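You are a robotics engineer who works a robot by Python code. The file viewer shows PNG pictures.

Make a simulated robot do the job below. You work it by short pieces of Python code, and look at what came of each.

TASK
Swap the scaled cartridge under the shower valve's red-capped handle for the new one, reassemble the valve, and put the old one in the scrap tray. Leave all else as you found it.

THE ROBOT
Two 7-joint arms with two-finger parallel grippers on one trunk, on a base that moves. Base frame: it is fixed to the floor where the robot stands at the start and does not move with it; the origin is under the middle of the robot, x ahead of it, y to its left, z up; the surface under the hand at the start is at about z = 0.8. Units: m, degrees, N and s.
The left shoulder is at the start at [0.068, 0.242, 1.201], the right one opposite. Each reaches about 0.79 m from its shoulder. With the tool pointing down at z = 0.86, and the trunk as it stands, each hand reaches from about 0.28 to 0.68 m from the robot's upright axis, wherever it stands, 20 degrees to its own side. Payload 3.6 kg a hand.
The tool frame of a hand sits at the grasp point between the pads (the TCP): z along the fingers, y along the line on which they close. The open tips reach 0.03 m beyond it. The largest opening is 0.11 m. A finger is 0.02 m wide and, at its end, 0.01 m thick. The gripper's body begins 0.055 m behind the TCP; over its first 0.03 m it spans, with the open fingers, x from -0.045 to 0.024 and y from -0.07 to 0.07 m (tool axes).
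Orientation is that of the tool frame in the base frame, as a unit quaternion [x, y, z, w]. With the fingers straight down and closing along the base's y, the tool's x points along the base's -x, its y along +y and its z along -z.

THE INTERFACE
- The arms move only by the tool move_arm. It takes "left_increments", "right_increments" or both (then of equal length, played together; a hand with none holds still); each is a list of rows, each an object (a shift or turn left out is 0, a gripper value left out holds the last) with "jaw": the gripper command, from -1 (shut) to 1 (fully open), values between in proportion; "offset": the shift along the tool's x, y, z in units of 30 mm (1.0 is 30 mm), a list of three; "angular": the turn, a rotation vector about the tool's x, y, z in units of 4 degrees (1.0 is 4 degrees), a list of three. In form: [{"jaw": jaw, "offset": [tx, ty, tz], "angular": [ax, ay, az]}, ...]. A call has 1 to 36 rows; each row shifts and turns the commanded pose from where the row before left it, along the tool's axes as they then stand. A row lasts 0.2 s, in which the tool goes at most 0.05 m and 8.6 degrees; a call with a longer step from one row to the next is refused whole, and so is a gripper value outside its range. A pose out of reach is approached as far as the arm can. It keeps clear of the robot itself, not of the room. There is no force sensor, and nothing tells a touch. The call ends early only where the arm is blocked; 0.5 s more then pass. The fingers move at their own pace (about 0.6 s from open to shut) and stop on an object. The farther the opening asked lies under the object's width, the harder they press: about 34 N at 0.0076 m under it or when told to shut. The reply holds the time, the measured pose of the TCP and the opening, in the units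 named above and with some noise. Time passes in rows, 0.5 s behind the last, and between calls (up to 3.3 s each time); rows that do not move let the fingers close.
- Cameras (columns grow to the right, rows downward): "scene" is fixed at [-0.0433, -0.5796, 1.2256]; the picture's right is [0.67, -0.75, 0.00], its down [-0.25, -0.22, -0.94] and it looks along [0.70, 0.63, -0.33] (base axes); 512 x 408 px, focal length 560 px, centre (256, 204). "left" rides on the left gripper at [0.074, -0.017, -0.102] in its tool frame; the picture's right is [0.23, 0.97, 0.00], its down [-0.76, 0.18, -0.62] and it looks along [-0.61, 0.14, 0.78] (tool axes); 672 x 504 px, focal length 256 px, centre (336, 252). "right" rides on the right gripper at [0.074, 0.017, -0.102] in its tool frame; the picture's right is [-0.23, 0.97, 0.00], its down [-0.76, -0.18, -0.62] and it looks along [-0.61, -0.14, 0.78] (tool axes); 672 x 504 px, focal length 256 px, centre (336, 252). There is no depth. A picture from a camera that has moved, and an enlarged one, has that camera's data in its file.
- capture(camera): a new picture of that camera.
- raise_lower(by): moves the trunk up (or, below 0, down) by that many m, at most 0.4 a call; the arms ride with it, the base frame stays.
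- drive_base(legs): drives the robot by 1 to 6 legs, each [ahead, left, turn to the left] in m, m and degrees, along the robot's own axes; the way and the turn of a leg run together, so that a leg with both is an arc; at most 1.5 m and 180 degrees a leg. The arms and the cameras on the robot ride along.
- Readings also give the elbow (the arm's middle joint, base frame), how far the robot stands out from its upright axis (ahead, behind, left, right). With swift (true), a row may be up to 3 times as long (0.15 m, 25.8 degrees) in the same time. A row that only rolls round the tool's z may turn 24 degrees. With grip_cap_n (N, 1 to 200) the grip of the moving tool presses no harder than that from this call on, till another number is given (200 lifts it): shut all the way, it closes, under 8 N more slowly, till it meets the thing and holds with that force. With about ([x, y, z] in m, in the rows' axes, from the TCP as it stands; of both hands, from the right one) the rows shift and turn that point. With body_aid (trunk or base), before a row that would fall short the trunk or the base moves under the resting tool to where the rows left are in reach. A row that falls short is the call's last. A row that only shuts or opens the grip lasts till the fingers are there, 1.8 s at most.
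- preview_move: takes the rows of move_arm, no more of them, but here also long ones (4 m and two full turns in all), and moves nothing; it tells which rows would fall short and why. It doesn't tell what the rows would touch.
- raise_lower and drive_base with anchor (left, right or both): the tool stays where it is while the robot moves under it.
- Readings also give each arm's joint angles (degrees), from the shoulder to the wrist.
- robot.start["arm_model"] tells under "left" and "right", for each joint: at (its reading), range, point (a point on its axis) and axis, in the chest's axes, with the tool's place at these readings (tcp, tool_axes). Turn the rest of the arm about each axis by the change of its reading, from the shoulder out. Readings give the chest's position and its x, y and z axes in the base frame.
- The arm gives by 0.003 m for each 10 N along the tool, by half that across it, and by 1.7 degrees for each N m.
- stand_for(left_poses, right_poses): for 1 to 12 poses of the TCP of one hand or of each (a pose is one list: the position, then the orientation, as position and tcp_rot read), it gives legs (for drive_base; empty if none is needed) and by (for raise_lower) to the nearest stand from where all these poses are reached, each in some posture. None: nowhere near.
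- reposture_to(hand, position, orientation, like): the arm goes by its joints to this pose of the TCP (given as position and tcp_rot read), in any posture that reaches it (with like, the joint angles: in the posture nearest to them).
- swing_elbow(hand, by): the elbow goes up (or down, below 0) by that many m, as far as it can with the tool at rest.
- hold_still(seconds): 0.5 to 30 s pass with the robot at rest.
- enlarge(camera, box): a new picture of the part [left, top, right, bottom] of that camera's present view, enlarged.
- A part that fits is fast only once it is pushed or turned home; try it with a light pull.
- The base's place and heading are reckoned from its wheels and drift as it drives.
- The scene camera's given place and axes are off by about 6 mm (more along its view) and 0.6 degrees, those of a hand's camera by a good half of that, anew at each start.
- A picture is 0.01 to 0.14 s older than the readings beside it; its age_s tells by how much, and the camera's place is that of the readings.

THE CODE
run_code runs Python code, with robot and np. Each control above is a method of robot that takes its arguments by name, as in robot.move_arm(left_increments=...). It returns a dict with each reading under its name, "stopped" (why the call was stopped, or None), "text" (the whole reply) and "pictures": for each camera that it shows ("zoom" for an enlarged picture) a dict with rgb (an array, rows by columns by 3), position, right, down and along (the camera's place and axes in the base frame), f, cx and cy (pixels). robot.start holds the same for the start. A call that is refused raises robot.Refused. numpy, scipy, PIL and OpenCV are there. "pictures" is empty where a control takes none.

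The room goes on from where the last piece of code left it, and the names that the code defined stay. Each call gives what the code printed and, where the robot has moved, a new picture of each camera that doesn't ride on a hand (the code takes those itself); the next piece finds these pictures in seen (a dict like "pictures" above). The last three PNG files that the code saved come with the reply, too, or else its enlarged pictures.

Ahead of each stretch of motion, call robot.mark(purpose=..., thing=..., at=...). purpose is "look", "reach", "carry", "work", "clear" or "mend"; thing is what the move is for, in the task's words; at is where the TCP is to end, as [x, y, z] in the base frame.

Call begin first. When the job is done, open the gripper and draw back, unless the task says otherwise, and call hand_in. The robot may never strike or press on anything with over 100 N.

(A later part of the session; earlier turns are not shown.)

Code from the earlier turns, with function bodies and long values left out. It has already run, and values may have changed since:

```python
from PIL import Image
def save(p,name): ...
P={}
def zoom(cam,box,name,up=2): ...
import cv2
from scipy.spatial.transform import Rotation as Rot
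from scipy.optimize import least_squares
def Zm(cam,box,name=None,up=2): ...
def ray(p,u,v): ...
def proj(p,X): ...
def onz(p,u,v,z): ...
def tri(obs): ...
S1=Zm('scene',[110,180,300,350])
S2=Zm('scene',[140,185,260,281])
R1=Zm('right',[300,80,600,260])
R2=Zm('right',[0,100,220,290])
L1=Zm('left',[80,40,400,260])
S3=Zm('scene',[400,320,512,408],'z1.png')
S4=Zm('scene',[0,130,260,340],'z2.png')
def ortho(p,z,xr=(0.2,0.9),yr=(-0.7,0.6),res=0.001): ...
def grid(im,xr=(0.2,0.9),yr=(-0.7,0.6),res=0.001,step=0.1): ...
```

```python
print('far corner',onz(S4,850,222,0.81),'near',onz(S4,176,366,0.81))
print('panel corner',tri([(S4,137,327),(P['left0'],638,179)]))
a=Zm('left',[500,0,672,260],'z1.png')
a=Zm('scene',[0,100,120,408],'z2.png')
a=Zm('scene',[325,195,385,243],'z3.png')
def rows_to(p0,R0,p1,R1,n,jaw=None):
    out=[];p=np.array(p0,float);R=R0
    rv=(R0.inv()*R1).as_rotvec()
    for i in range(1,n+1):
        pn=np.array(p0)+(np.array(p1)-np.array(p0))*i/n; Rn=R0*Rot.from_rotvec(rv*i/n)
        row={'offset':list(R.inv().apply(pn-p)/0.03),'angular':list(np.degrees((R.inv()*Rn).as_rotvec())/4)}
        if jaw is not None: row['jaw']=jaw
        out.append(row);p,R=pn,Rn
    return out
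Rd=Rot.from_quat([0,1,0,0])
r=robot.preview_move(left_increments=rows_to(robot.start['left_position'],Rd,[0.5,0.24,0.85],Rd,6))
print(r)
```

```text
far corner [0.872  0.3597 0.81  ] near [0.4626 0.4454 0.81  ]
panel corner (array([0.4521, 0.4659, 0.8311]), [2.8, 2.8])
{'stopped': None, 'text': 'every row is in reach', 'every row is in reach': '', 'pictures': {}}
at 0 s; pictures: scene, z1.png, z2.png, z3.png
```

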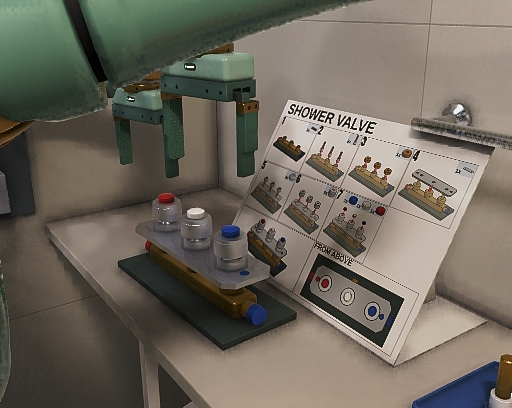

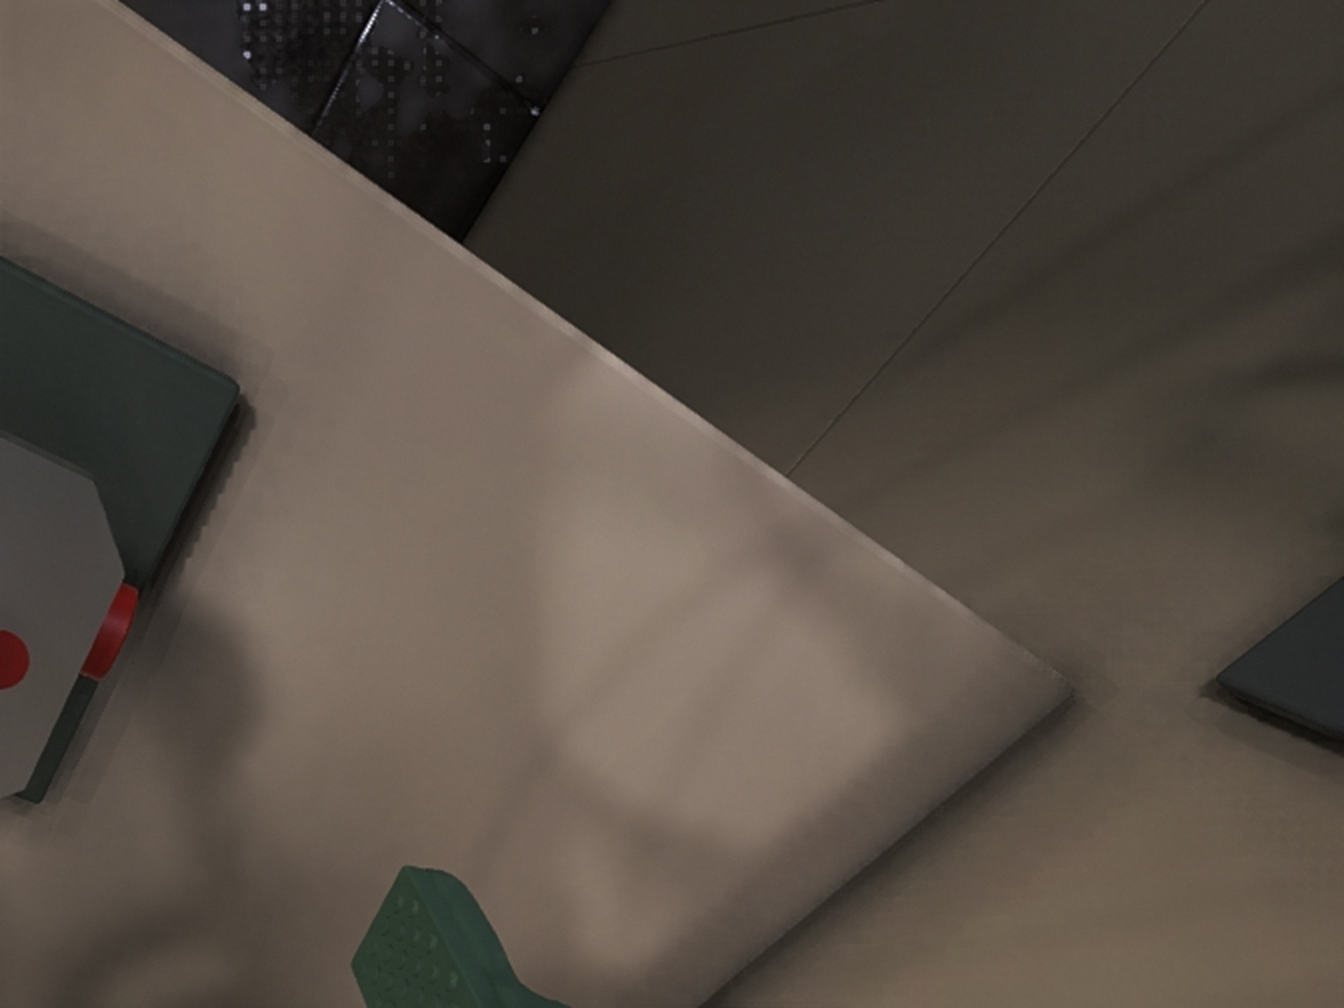

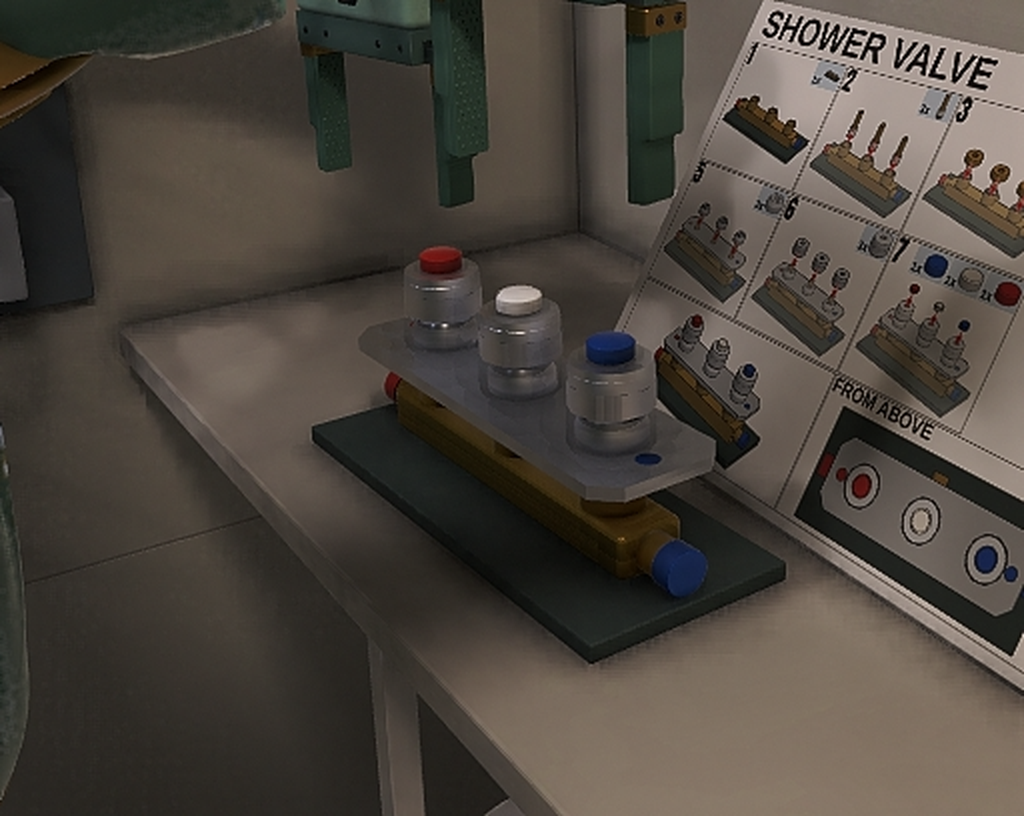

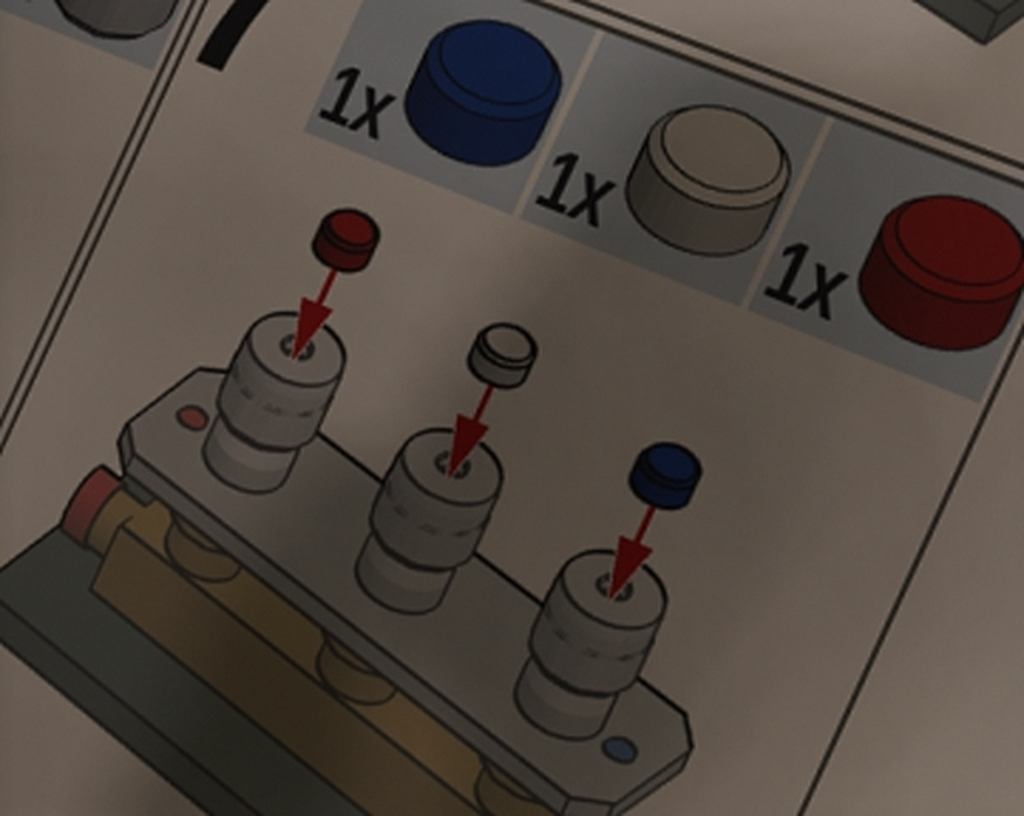

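```python
st0=robot.start
def pose(r,h): return np.array(r[h+'_position']),Rot.from_quat(r[h+'_tcp_rot'])
def marks(p,pts,name,col=(255,255,0),rad=4):
    im=np.array(p['rgb']).astype(np.uint8).copy()
    for u,v in np.atleast_2d(proj(p,pts)):
        cv2.circle(im,(int(round(u)),int(round(v))),rad,col,1)
    Image.fromarray(im).save(name)
F={}
for h in ['right','left']:
    p0,R0=pose(st0,h)
    pts=np.array([[x,y,z] for y in(-0.055,0.055) for x in(-0.01,0.01) for z in (0.03,0.0)])
    W=p0+R0.apply(pts)
    print(h,np.c_[pts,proj(P[h+'0'],W)])
p0,R0=pose(st0,'right')
pts=np.array([[x,y,z] for y in(-0.055,0.055) for x in(-0.01,0.01) for z in (0.03,0.0)])
F['r-']=Zm('right',[170,205,290,295]);marks(F['r-'],p0+R0.apply(pts),'z1.png')
F['r+']=Zm('right',[410,165,530,255]);marks(F['r+'],p0+R0.apply(pts),'z2.png')
```

```text
right [[ -0.01    -0.055    0.03   256.7057 242.6544]
 [ -0.01    -0.055    0.     243.6398 274.7003]
 [  0.01    -0.055    0.03   242.8655 216.5735]
 [  0.01    -0.055    0.     226.0946 246.9091]
 [ -0.01     0.055    0.03   430.865  208.3144]
 [ -0.01     0.055    0.     448.386  237.9668]
 [  0.01     0.055    0.03   430.744  176.2639]
 [  0.01     0.055    0.     450.0927 202.4991]]
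left [[ -0.01    -0.055    0.03   242.2103 209.691 ]
 [ -0.01    -0.055    0.     224.8521 239.8722]
 [  0.01    -0.055    0.03   242.3614 177.4579]
 [  0.01    -0.055    0.     223.1807 204.2026]
 [ -0.01     0.055    0.03   417.5726 243.6935]
 [ -0.01     0.055    0.     431.2431 276.1683]
 [  0.01     0.055    0.03   431.6346 217.4722]
 [  0.01     0.055    0.     449.1403 248.2342]]
at 0 s; pictures: z1.png, z2.png
```

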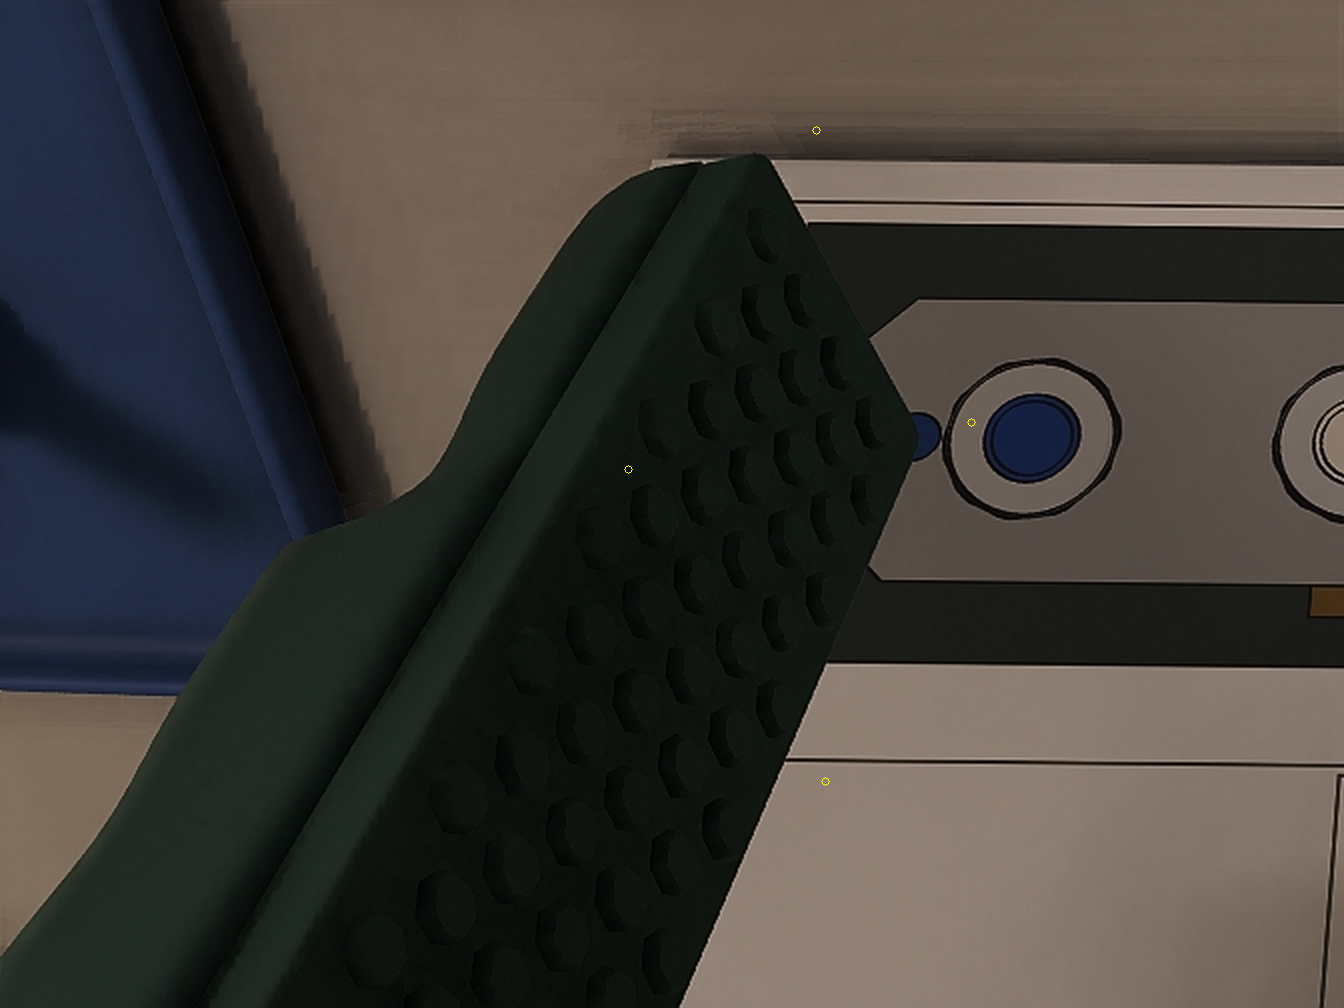

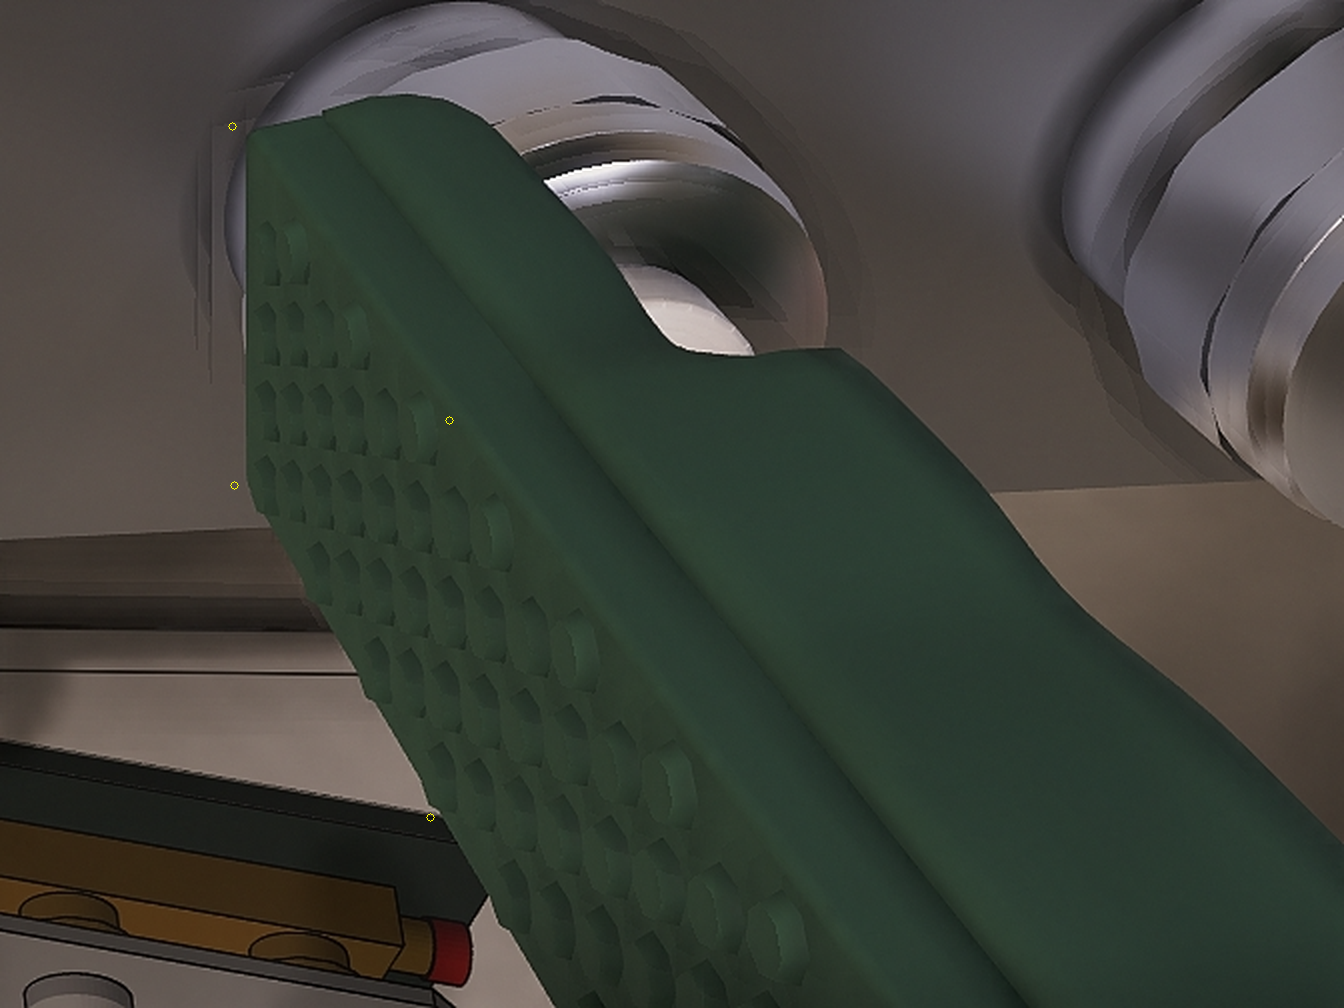

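```python
p0,R0=pose(st0,'left')
F['l-']=Zm('left',[150,165,270,255]);marks(F['l-'],p0+R0.apply(pts),'z1.png')
F['l+']=Zm('left',[390,205,510,295]);marks(F['l+'],p0+R0.apply(pts),'z2.png')
F['s']=Zm('scene',[105,85,265,213],'z3.png')
p1,R1_=pose(st0,'right')
pts2=np.array([[x,y,0.03] for y in(-0.055,0.055,-0.065,0.065) for x in(-0.01,0.01)])
marks(F['s'],np.r_[p0+R0.apply(pts2),p1+R1_.apply(pts2)],'z3.png')
```

```text
at 0 s; pictures: z1.png, z2.png, z3.png
```

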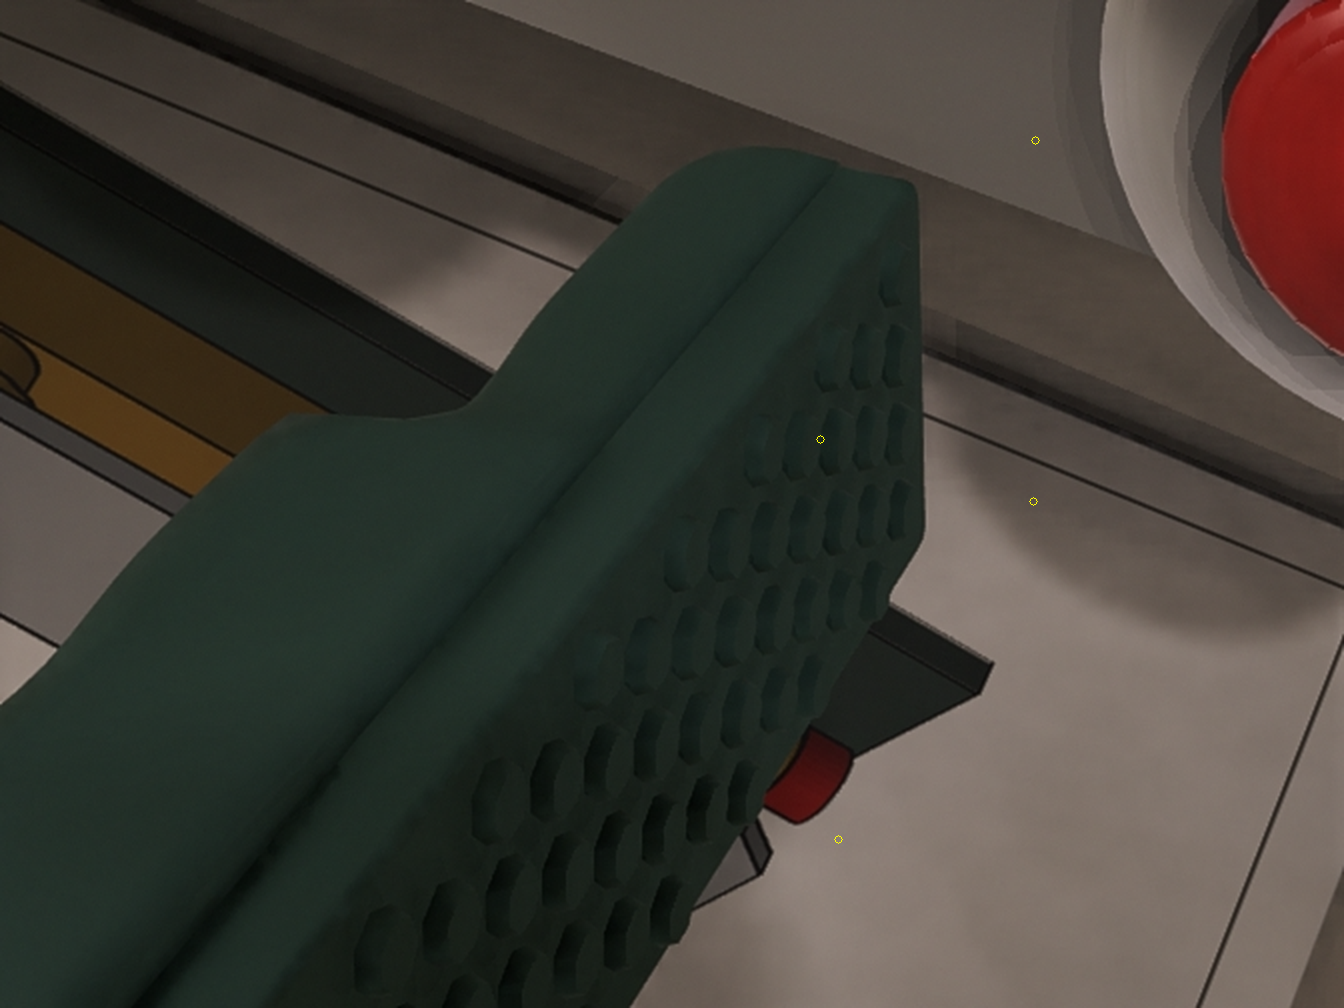

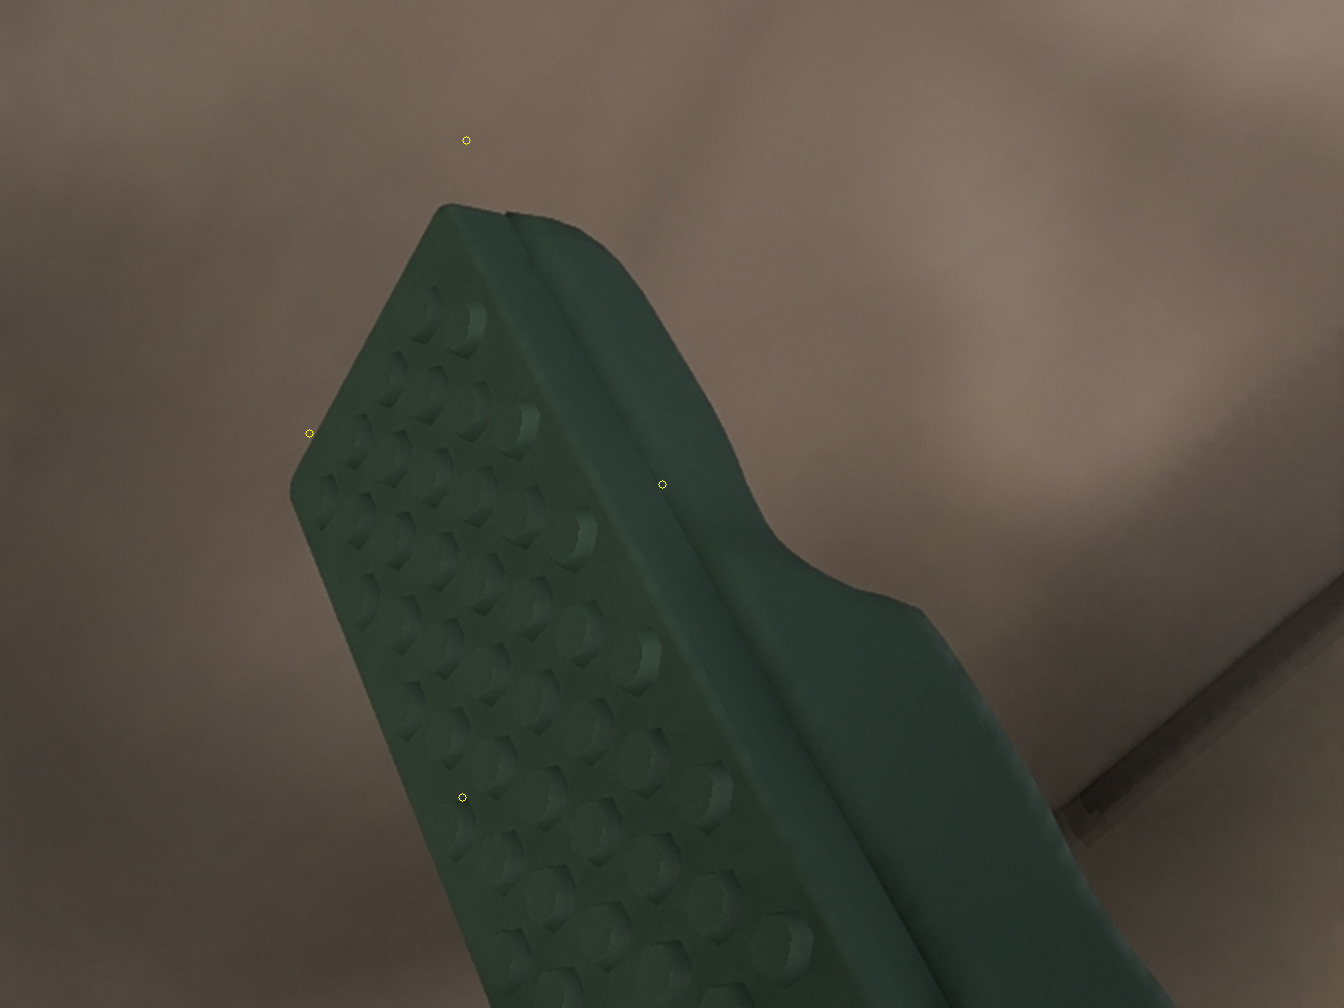

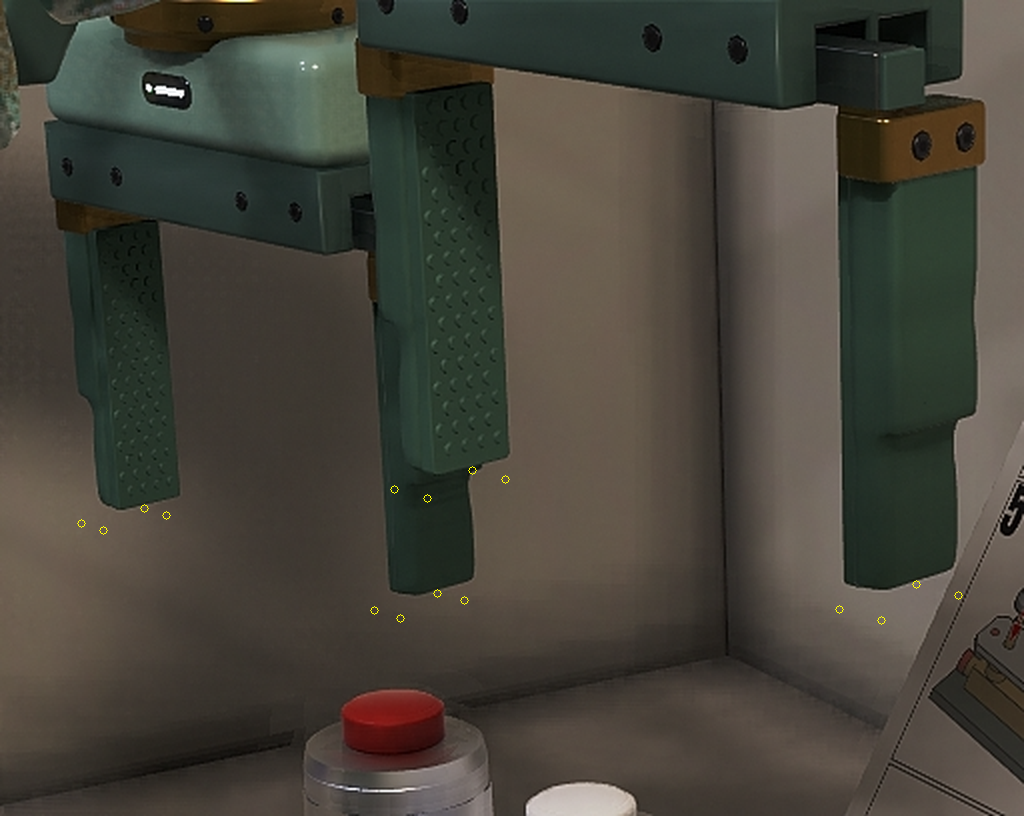

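```python
# picture store: each has cam name and the hand poses at that time
def tag(p,cam,r):
    p['cam']=cam;p['hands']={h:pose(r,h) for h in('left','right')};return p
for p in (S1,S2,S3,S4,F['s'],P['scene0']): tag(p,'scene',st0)
for p in (R1,R2,F['r-'],F['r+'],P['right0']): tag(p,'right',st0)
for p in (L1,F['l-'],F['l+'],P['left0']): tag(p,'left',st0)
CAL={c:np.zeros(6) for c in('scene','left','right')}
def cor(p,cal=None):
    cal=CAL[p['cam']] if cal is None else cal
    M=np.stack([p['right'],p['down'],p['along']],1)
    U,_,Vt=np.linalg.svd(M);M=U@Vt
    q=dict(p);q['position']=np.array(p['position'])+M@cal[:3]
    M2=M@Rot.from_rotvec(cal[3:]).as_matrix()
    q['right'],q['down'],q['along']=M2.T
    return q
OBS=[]  # (picture, name, u, v, sigma mm)
def add(n,*obs,s=0.4):
    for p,u,v in obs: OBS.append((p,n,u,v,s))
add('capR',(S2,226,92),(R1,1132,631),(L1,832,637),s=0.7)
add('capW',(S2,477,219),(L1,204,396),s=0.7)
add('capB',(S2,771,369),(R1,349,671),s=0.7)
add('dotB',(S2,892,750),(R1,208,578),s=0.25)
add('bNL',(S1,94,391),(R1,1207,205),(L1,1289,291),s=1)
add('bNR',(S1,600,790),(R1,66,271),s=1)
add('bFR',(S1,951,636),(R1,102,672),s=1)
add('p1',(S1,179,229),(R1,1217,366),(L1,1133,396),s=0.6)
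add('p2',(S1,192,208),(R1,1245,421),(L1,1166,500),s=0.6)
add('p3',(S1,590,499),(R1,187,417),s=0.6)
add('p4',(S1,660,503),(R1,136,474),s=0.6)
add('p5',(S1,822,444),(R1,148,672),s=0.6)
add('p6',(S1,822,412),(R1,198,711),s=0.6)
add('newtop',(S3,980,360),(R2,705,843),s=0.8)
add('tabL',(S4,176,366),(P['left0'],601,177),s=2)
TOBS=[] # (picture, hand, kind, sx, sy, opening, u, v)
TOBS+=[(F['r-'],'right','tip',1,-1,.11,765,152),(F['r-'],'right','tip',-1,-1,.11,922,440),(F['r+'],'right','tip',1,1,.11,246,132),(F['r+'],'right','tip',-1,1,.11,247,488),
(F['l-'],'left','tip',1,-1,.11,917,182),(F['l-'],'left','tip',-1,-1,.11,925,538),(F['l+'],'left','tip',1,1,.11,443,201),(F['l+'],'left','tip',-1,1,.11,288,490),
(F['s'],'left','tip',1,1,.11,117,509),(F['s'],'left','tip',-1,1,.11,180,496),(F['s'],'right','tip',1,1,.11,440,474),(F['s'],'right','tip',-1,1,.11,509,457)]
def dark_centroid(p,u,v,r):
    g=np.asarray(p['rgb']).astype(float)[int(v-r):int(v+r),int(u-r):int(u+r)]
    gr=g[...,1]-g[...,0]; m=(gr<0.45*np.percentile(gr,80))
    yy,xx=np.nonzero(m); return int(u-r)+xx.mean()+.5,int(v-r)+yy.mean()+.5
for p,h,l,r in [(P['left0'],'left',[(134,316),(238,329),(448,357),(521,367)],18),(P['right0'],'right',[(143,353),(212,343),(413,315),(511,301)],18),(F['s'],'left',[(295,212),(241,201),(116,177),(67,167)],13),(F['s'],'right',[(737,49),(652,38)],18)]:
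    for (u,v),k,sy in zip(l,['so','si','si','so'],[-1,-1,1,1]):
        uu,vv=dark_centroid(p,u,v,r); print(h,k,u,v,round(uu,1),round(vv,1)); TOBS.append((p,h,k,0,sy,0,uu,vv))
PT={}
def BA(extra=None,verbose=True):
    names=sorted({o[1] for o in OBS})
    for n in names:
        if n not in PT: PT[n]=tri([(cor(p),u,v) for p,m,u,v,s in OBS if m==n])[0]
    x0=np.r_[CAL['scene'],CAL['left'],CAL['right'],TP,np.concatenate([PT[n] for n in names])]
    idx={n:25+3*i for i,n in enumerate(names)}
    def res(x):
        cal={'scene':x[:6],'left':x[6:12],'right':x[12:18]};tp=x[18:25];out=[];cache={}
        def C(p):
            if id(p) not in cache: cache[id(p)]=cor(p,cal[p['cam']])
            return cache[id(p)]
        def e(p,X,u,v,s):
            q=C(p);d=(X-q['position'])@q['along']
            return (proj(q,X)-[u,v])*d/q['f']*1000/s
        for p,n,u,v,s in OBS: out.append(e(p,x[idx[n]:idx[n]+3],u,v,s))
        for p,h,k,sx,sy,op,u,v in TOBS:
            t={'tip':[sx*tp[0],sy*(op/2+tp[1]),tp[2]],'so':[tp[3],sy*tp[4],tp[6]],'si':[tp[3],sy*tp[5],tp[6]]}[k]
            hp,hR=p['hands'][h];out.append(e(p,hp+hR.apply(t),u,v,0.3 if p['cam']!='scene' else 0.6))
        out.append(x[:6]/np.r_[.004,.004,.008,[np.radians(.45)]*3]);out.append(x[6:12]/np.r_[[.0025]*3,[np.radians(.25)]*3]);out.append(x[12:18]/np.r_[[.0025]*3,[np.radians(.25)]*3])
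        out.append((tp-TP0)/np.array([.0005,.0007,.0007,.002,.01,.01,.01]))
        if extra: out.append(extra({n:x[idx[n]:idx[n]+3] for n in names}))
        return np.concatenate(out)
    s=least_squares(res,x0,x_scale=0.001,loss='soft_l1',f_scale=2)
    x=s.x;CAL['scene'],CAL['left'],CAL['right']=x[:6],x[6:12],x[12:18];TP[:]=x[18:25]
    for n in names: PT[n]=x[idx[n]:idx[n]+3]
    r=res(x)
    if verbose:
        for c in CAL: print(c,CAL[c][:3]*1000,np.degrees(CAL[c][3:]))
        print('TP',TP,'rms',np.sqrt(np.mean(r**2)))
        for i,o in enumerate(OBS+TOBS):
            if np.abs(r[2*i:2*i+2]).max()>2: print('big',o[0]['cam'],o[1:5],r[2*i:2*i+2])
    return names
TP0=np.array([.01,0,.03,.024,.045,.025,-.064]);TP=TP0.copy()
def flat(Q):
    z=np.array([Q[n][2] for n in('p1','p2','p3','p4','p5','p6','dotB')]);z2=np.array([Q[n][2] for n in('capR','capW','capB')])
    return np.r_[(z-z.mean())/.0003,(z2-z2.mean())/.0003,(Q['capR']+Q['capB']-2*Q['capW'])/.0005]
for n in BA(flat): print(n,PT[n])
```

```text
left so 134 316 132.2 321.8
left si 238 329 237.3 330.0
left si 448 357 448.8 358.1
left so 521 367 522.7 366.7
right so 143 353 143.1 360.1
right si 212 343 213.3 351.3
right si 413 315 413.9 315.5
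right so 511 301 512.2 301.6
left so 295 212 295.5 212.3
left si 241 201 241.3 201.4
left si 116 177 116.3 177.2
left so 67 167 67.4 166.8
right so 737 49 737.7 49.8
right si 652 38 652.5 38.1
scene [  1.6619   1.8191 -13.7036] [-0.276  -0.1746  0.2328]
left [ 3.6361 -2.3405  3.8501] [ 0.1639 -0.1004 -0.0426]
right [ 1.2341 -1.1454  2.7667] [-0.093  -0.0111  0.1503]
TP [ 0.0097  0.0006  0.0295  0.023   0.0456  0.025  -0.065 ] rms 0.7439679661815576
big left ('left', 'so', 0, -1) [ 1.0164 -2.6489]
big right ('right', 'so', 0, -1) [-0.1376 -3.5131]
big right ('right', 'si', 0, -1) [ 0.3025 -4.4083]
bFR [ 0.5133 -0.1593  0.8096]
bNL [0.4425 0.1771 0.8105]
bNR [ 0.3866 -0.1361  0.8085]
capB [ 0.4618 -0.0801  0.9346]
capR [0.4936 0.0972 0.9345]
capW [0.4777 0.0086 0.9346]
dotB [ 0.4567 -0.111   0.8776]
newtop [ 0.4966 -0.4513  0.8764]
p1 [0.4595 0.1411 0.8775]
p2 [0.4757 0.1528 0.8775]
p3 [ 0.4135 -0.1078  0.8774]
p4 [ 0.4246 -0.1239  0.8774]
p5 [ 0.4815 -0.1345  0.8774]
p6 [ 0.4971 -0.1223  0.8776]
tabL [0.4611 0.4599 0.7999]
at 0 s; pictures: none, as the robot has not moved
```

```python
fix={(132,321):(134,316.3),(143,360):(143.3,353.3),(213,351):(212.5,343.3)}
TOBS[:]=[o[:6]+fix.get((int(o[6]),int(o[7])),o[6:]) for o in TOBS]
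BA(flat)
def yawR(deg): return Rot.from_euler('z',deg,degrees=True)*Rd
def J(op): return float(np.clip(op/0.055-1,-1,1))
CMD={h:pose(st0,h) for h in('left','right')}
JAW={'left':1.0,'right':1.0}
LAST=st0
def plan(h,wps,acc=0.35,wmax=35):
    """wps: dicts p, [R], [v] speed on the way to it, [b] blend radius, [op] opening reached at it. Returns list of (p,R,jaw) per row."""
    p0,R0=CMD[h];Ps=[np.array(p0,float)];Rs=[R0];Js=[JAW[h]];V=[];B=[0]
    for w in wps:
        Ps.append(np.array(w['p'],float));Rs.append(w.get('R',Rs[-1]));Js.append(J(w['op']) if 'op' in w else Js[-1]);V.append(w.get('v',0.2));B.append(w.get('b',0))
    B[-1]=0;n=len(Ps);L=[np.linalg.norm(Ps[i+1]-Ps[i]) for i in range(n-1)]
    def at(u):
        i=min(int(u),n-2);return Ps[i]+(Ps[i+1]-Ps[i])*(u-i)
    us=np.linspace(0,n-1,400*(n-1)+1);X=np.array([at(u) for u in us])
    for i in range(1,n-1):
        if B[i]>0:
            a=min(B[i],L[i-1]*(0.5 if B[i-1]>0 else 1))/max(L[i-1],1e-9);b=min(B[i],L[i]*(0.5 if B[i+1]>0 else 1))/max(L[i],1e-9)
            A_,C_=at(i-a),at(i+b)
            m=(us>=i-a)&(us<=i+b);t=np.where(us[m]<i,0.5*(us[m]-i+a)/a,0.5+0.5*(us[m]-i)/b)[:,None]
            X[m]=(1-t)**2*A_+2*t*(1-t)*Ps[i]+t**2*C_
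    seg=np.minimum(us[:-1].astype(int),n-2);ds=np.linalg.norm(np.diff(X,axis=0),axis=1)
    ang=np.array([np.degrees((Rs[i].inv()*Rs[i+1]).magnitude()) for i in range(n-1)])[seg]/400
    vl=np.array(V)[seg];ds=np.maximum(ds,np.maximum(ang/wmax*vl,1e-7))
    v=np.r_[0,vl];v[:-1]=np.minimum(v[:-1],np.r_[0,vl[1:]]);v[-1]=0
    for k in range(len(ds)): v[k+1]=min(v[k+1],np.sqrt(v[k]**2+2*acc*ds[k]))
    for k in range(len(ds)-1,-1,-1): v[k]=min(v[k],np.sqrt(v[k+1]**2+2*acc*ds[k]))
    T=np.r_[0,np.cumsum(2*ds/np.maximum(v[:-1]+v[1:],1e-6))];N=max(1,int(np.ceil(T[-1]/0.2)))
    out=[]
    for t in np.linspace(0,T[-1],N+1)[1:]:
        u=np.interp(t,T,us);i=min(int(u),n-2);f=u-i
        out.append((np.array([np.interp(t,T,X[:,k]) for k in range(3)]),Rs[i]*Rot.from_rotvec((Rs[i].inv()*Rs[i+1]).as_rotvec()*f),Js[i]+(Js[i+1]-Js[i])*f))
    return out
def torows(h,seq):
    p,R=CMD[h];rows=[]
    for pn,Rn,j in seq:
        rows.append({'jaw':float(j),'offset':[float(x) for x in R.inv().apply(pn-p)/0.03],'angular':[float(x) for x in np.degrees((R.inv()*Rn).as_rotvec())/4]});p,R=pn,Rn
    return rows
def report(r,hs):
    for h in hs:
        p,R=pose(r,h)
        print('t',r['time_s'],h,'at',p,'err mm',np.round((p-CMD[h][0])*1000,1),'rot err',np.round(np.degrees((R*CMD[h][1].inv()).as_rotvec()),2),'open',r[h+'_opening'],'elbow',r[h+'_elbow'],'out',r['stands out'],'chest z',r['chest position'][2])
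    if r['stopped']: print('STOPPED',r['stopped'],r['text'])
def run(seqs,**kw):
    global LAST
    N=max(len(s) for s in seqs.values());assert N<=36,N
    a={}
    for h,s in seqs.items():
        s=s+[s[-1]]*(N-len(s));a[h+'_increments']=torows(h,s)
    r=robot.move_arm(**a,**kw);LAST=r
    for h,s in seqs.items(): CMD[h]=(s[-1][0],s[-1][1]);JAW[h]=s[-1][2]
    report(r,seqs.keys())
    if r['stopped']: raise RuntimeError('stopped')
    return r
def go(h,wps,**kw): return run({h:plan(h,wps)},**kw)
def prev(h,wps): print(robot.preview_move(**{h+'_increments':torows(h,plan(h,wps))})['text'])
def grip(h,op,n=1,**kw): return run({h:[(CMD[h][0],CMD[h][1],J(op))]*n},**kw)
def shot(cam,box=None,name=None,up=2):
    if box is None:
        r=robot.capture(camera=cam);p=dict(r['pictures'][cam])
        if name: save(p,name)
    else: p=Zm(cam,box,name,up)
    return tag(p,cam,LAST)
AX={'R':PT['capR'][:2].copy(),'W':PT['capW'][:2].copy(),'B':PT['capB'][:2].copy()}
print(AX)
w=[dict(p=[*AX['B'],1.02],R=Rd,op=0.07,b=0.04),dict(p=[*AX['B'],0.98],op=0.066,v=0.12)]
prev('right',w)
robot.mark(purpose='reach',thing='blue-capped handle',at=[*map(float,AX['B']),0.932])
r=go('right',w)
print(r['text'])
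A1=shot('right',None,'z1.png');A2=shot('right',[240,100,440,250],'z2.png')
```

```text
scene [  1.9452   2.3029 -13.9712] [-0.2352 -0.1933  0.1589]
left [ 3.6041 -2.5663  3.3453] [ 0.0922 -0.0904 -0.1239]
right [ 1.3766 -1.0157  2.145 ] [-0.1073 -0.0709  0.0633]
TP [ 0.0097  0.0008  0.0295  0.0234  0.0458  0.0252 -0.0649] rms 0.4840601682611699
{'R': array([0.4934, 0.0971]), 'W': array([0.4776, 0.0084]), 'B': array([ 0.4617, -0.0802])}
every row is in reach
t 3.0 right at [ 0.4611 -0.0805  0.9806] err mm [-0.6 -0.3  0.6] rot err [-0.23  0.11 -0.11] open 0.0663 elbow [0.3607, -0.3472, 1.2262] out [0.546, 0.271, 0.448, 0.411] chest z 1.2029
time_s: 3.0
left_position: [0.4901, 0.1353, 1.0021]
left_tcp_rot: [-0.001, 1.0, -0.001, 0.0]
left_opening: 0.1101
left_joint angles: [82.1, 30.7, -70.6, 98.9, 124.7, -129.1, 111.1]
left_elbow: [0.3426, 0.379, 1.1322]
right_position: [0.4611, -0.0805, 0.9806]
right_tcp_rot: [0.001, 1.0, -0.002, -0.001]
right_opening: 0.0663
right_joint angles: [104.1, 24.7, -103.4, 101.3, -114.4, 94.0, -132.6]
right_elbow: [0.3607, -0.3472, 1.2262]
right joints allow a turn about the tool's z of: [330.0, -40.0]
trunk travel left (down, up): [-0.316, 0.447]
robot x, y, heading: [0.0012, -0.0024, 0.2]
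stands out: [0.546, 0.271, 0.448, 0.411]
chest position: [0.049, -0.0006, 1.2029]
chest axes: [[0.991, 0.0, -0.1337], [0.0, 1.0, 0.0], [0.1337, 0.0, 0.991]]
at 3 s; pictures: scene, z1.png, z2.png
```

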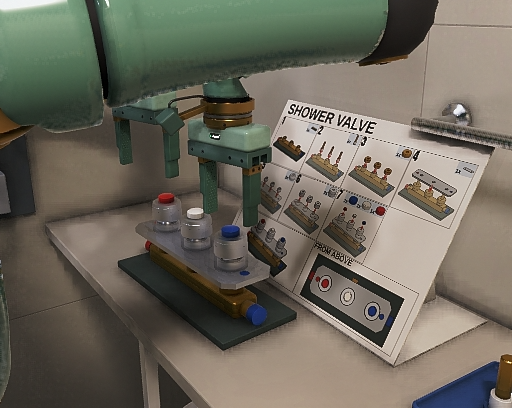

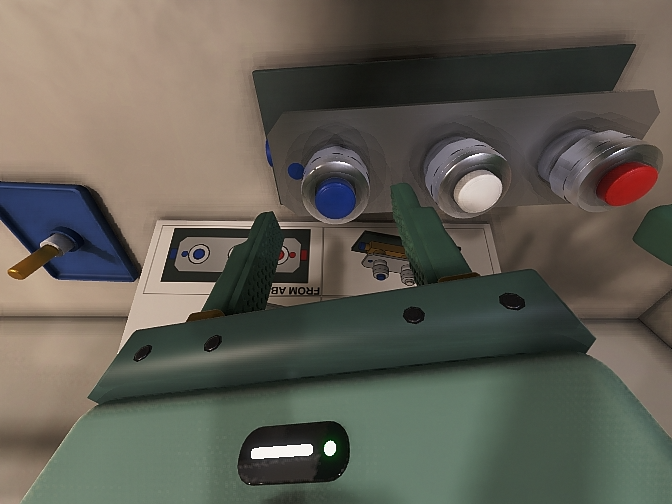

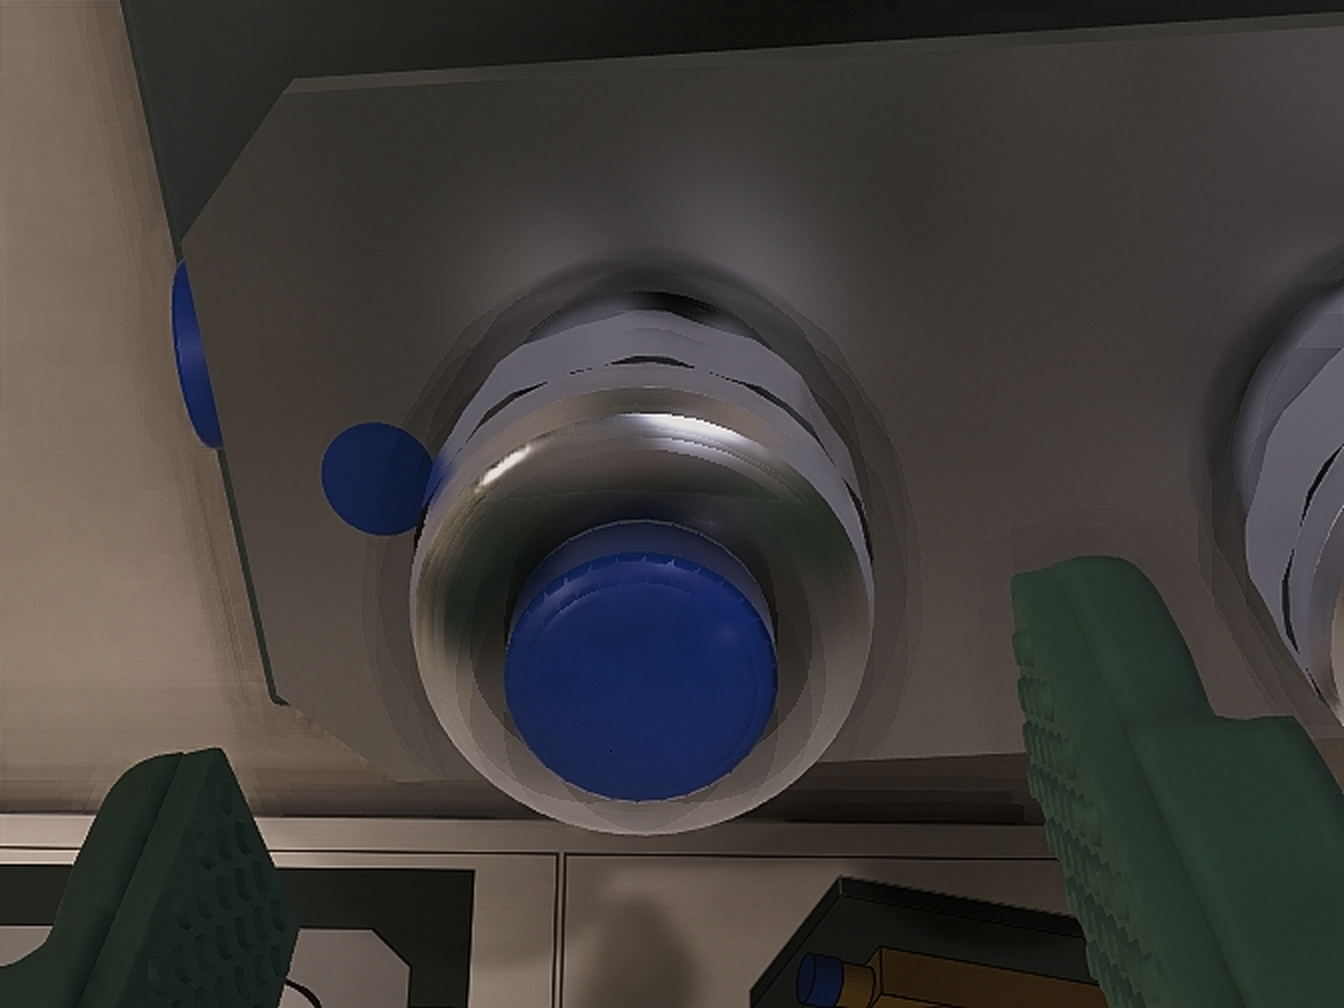

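```python
def circ(p,items,name,th=1):
    q=cor(p);im=np.array(p['rgb']).astype(np.uint8).copy();t=np.linspace(0,2*np.pi,73)
    for it in items:
        c,rad=it[0],it[1];col=it[2] if len(it)>2 else (255,255,0)
        X=np.c_[c[0]+rad*np.cos(t),c[1]+rad*np.sin(t),np.full_like(t,c[2])]
        uv=proj(q,X)
        for u,v in uv: cv2.circle(im,(int(round(u-.5)),int(round(v-.5))),th,col,-1)
    Image.fromarray(im).save(name)
A3=shot('right',[400,30,672,234],'z2.png');A4=shot('right',[0,160,180,295],'z3.png')
add('dotB',(A2,378,479),s=0.25);add('p3',(A2,287,93),s=0.5);add('p4',(A2,181,246),s=0.5);add('bFR',(A2,274,700),s=1)
TOBS+=[(A2,'right','tip',1,-1,.0663,220,747),(A2,'right','tip',-1,-1,.0663,299,928),(A2,'right','tip',1,1,.0663,1011,577)]
BA(flat)
print(PT['capB'],PT['capW'],PT['capR'])
c=PT['capB']
circ(A2,[(c,.0115),([c[0],c[1],c[2]-.002],.013,(0,255,0)),([c[0],c[1],c[2]-.01],.013,(255,0,0)),([c[0],c[1],c[2]-.013],.023,(255,0,255))],'z1.png')
```

```text
scene [  1.738    2.701  -16.1106] [-0.2142 -0.144   0.102 ]
left [ 3.642  -2.3997  3.5827] [ 0.1413 -0.1    -0.118 ]
right [ 1.1606 -0.8732  2.3576] [-0.1365 -0.0371 -0.0008]
TP [ 0.0098  0.0007  0.0295  0.0234  0.0456  0.025  -0.065 ] rms 0.6459287218506632
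big right ('right', 'tip', 1, -1) [-2.0485  1.4142]
[ 0.4621 -0.0804  0.9344] [0.4779 0.0083 0.9344] [0.4936 0.0971 0.9344]
at 3 s; pictures: z2.png, z3.png, z1.png
```

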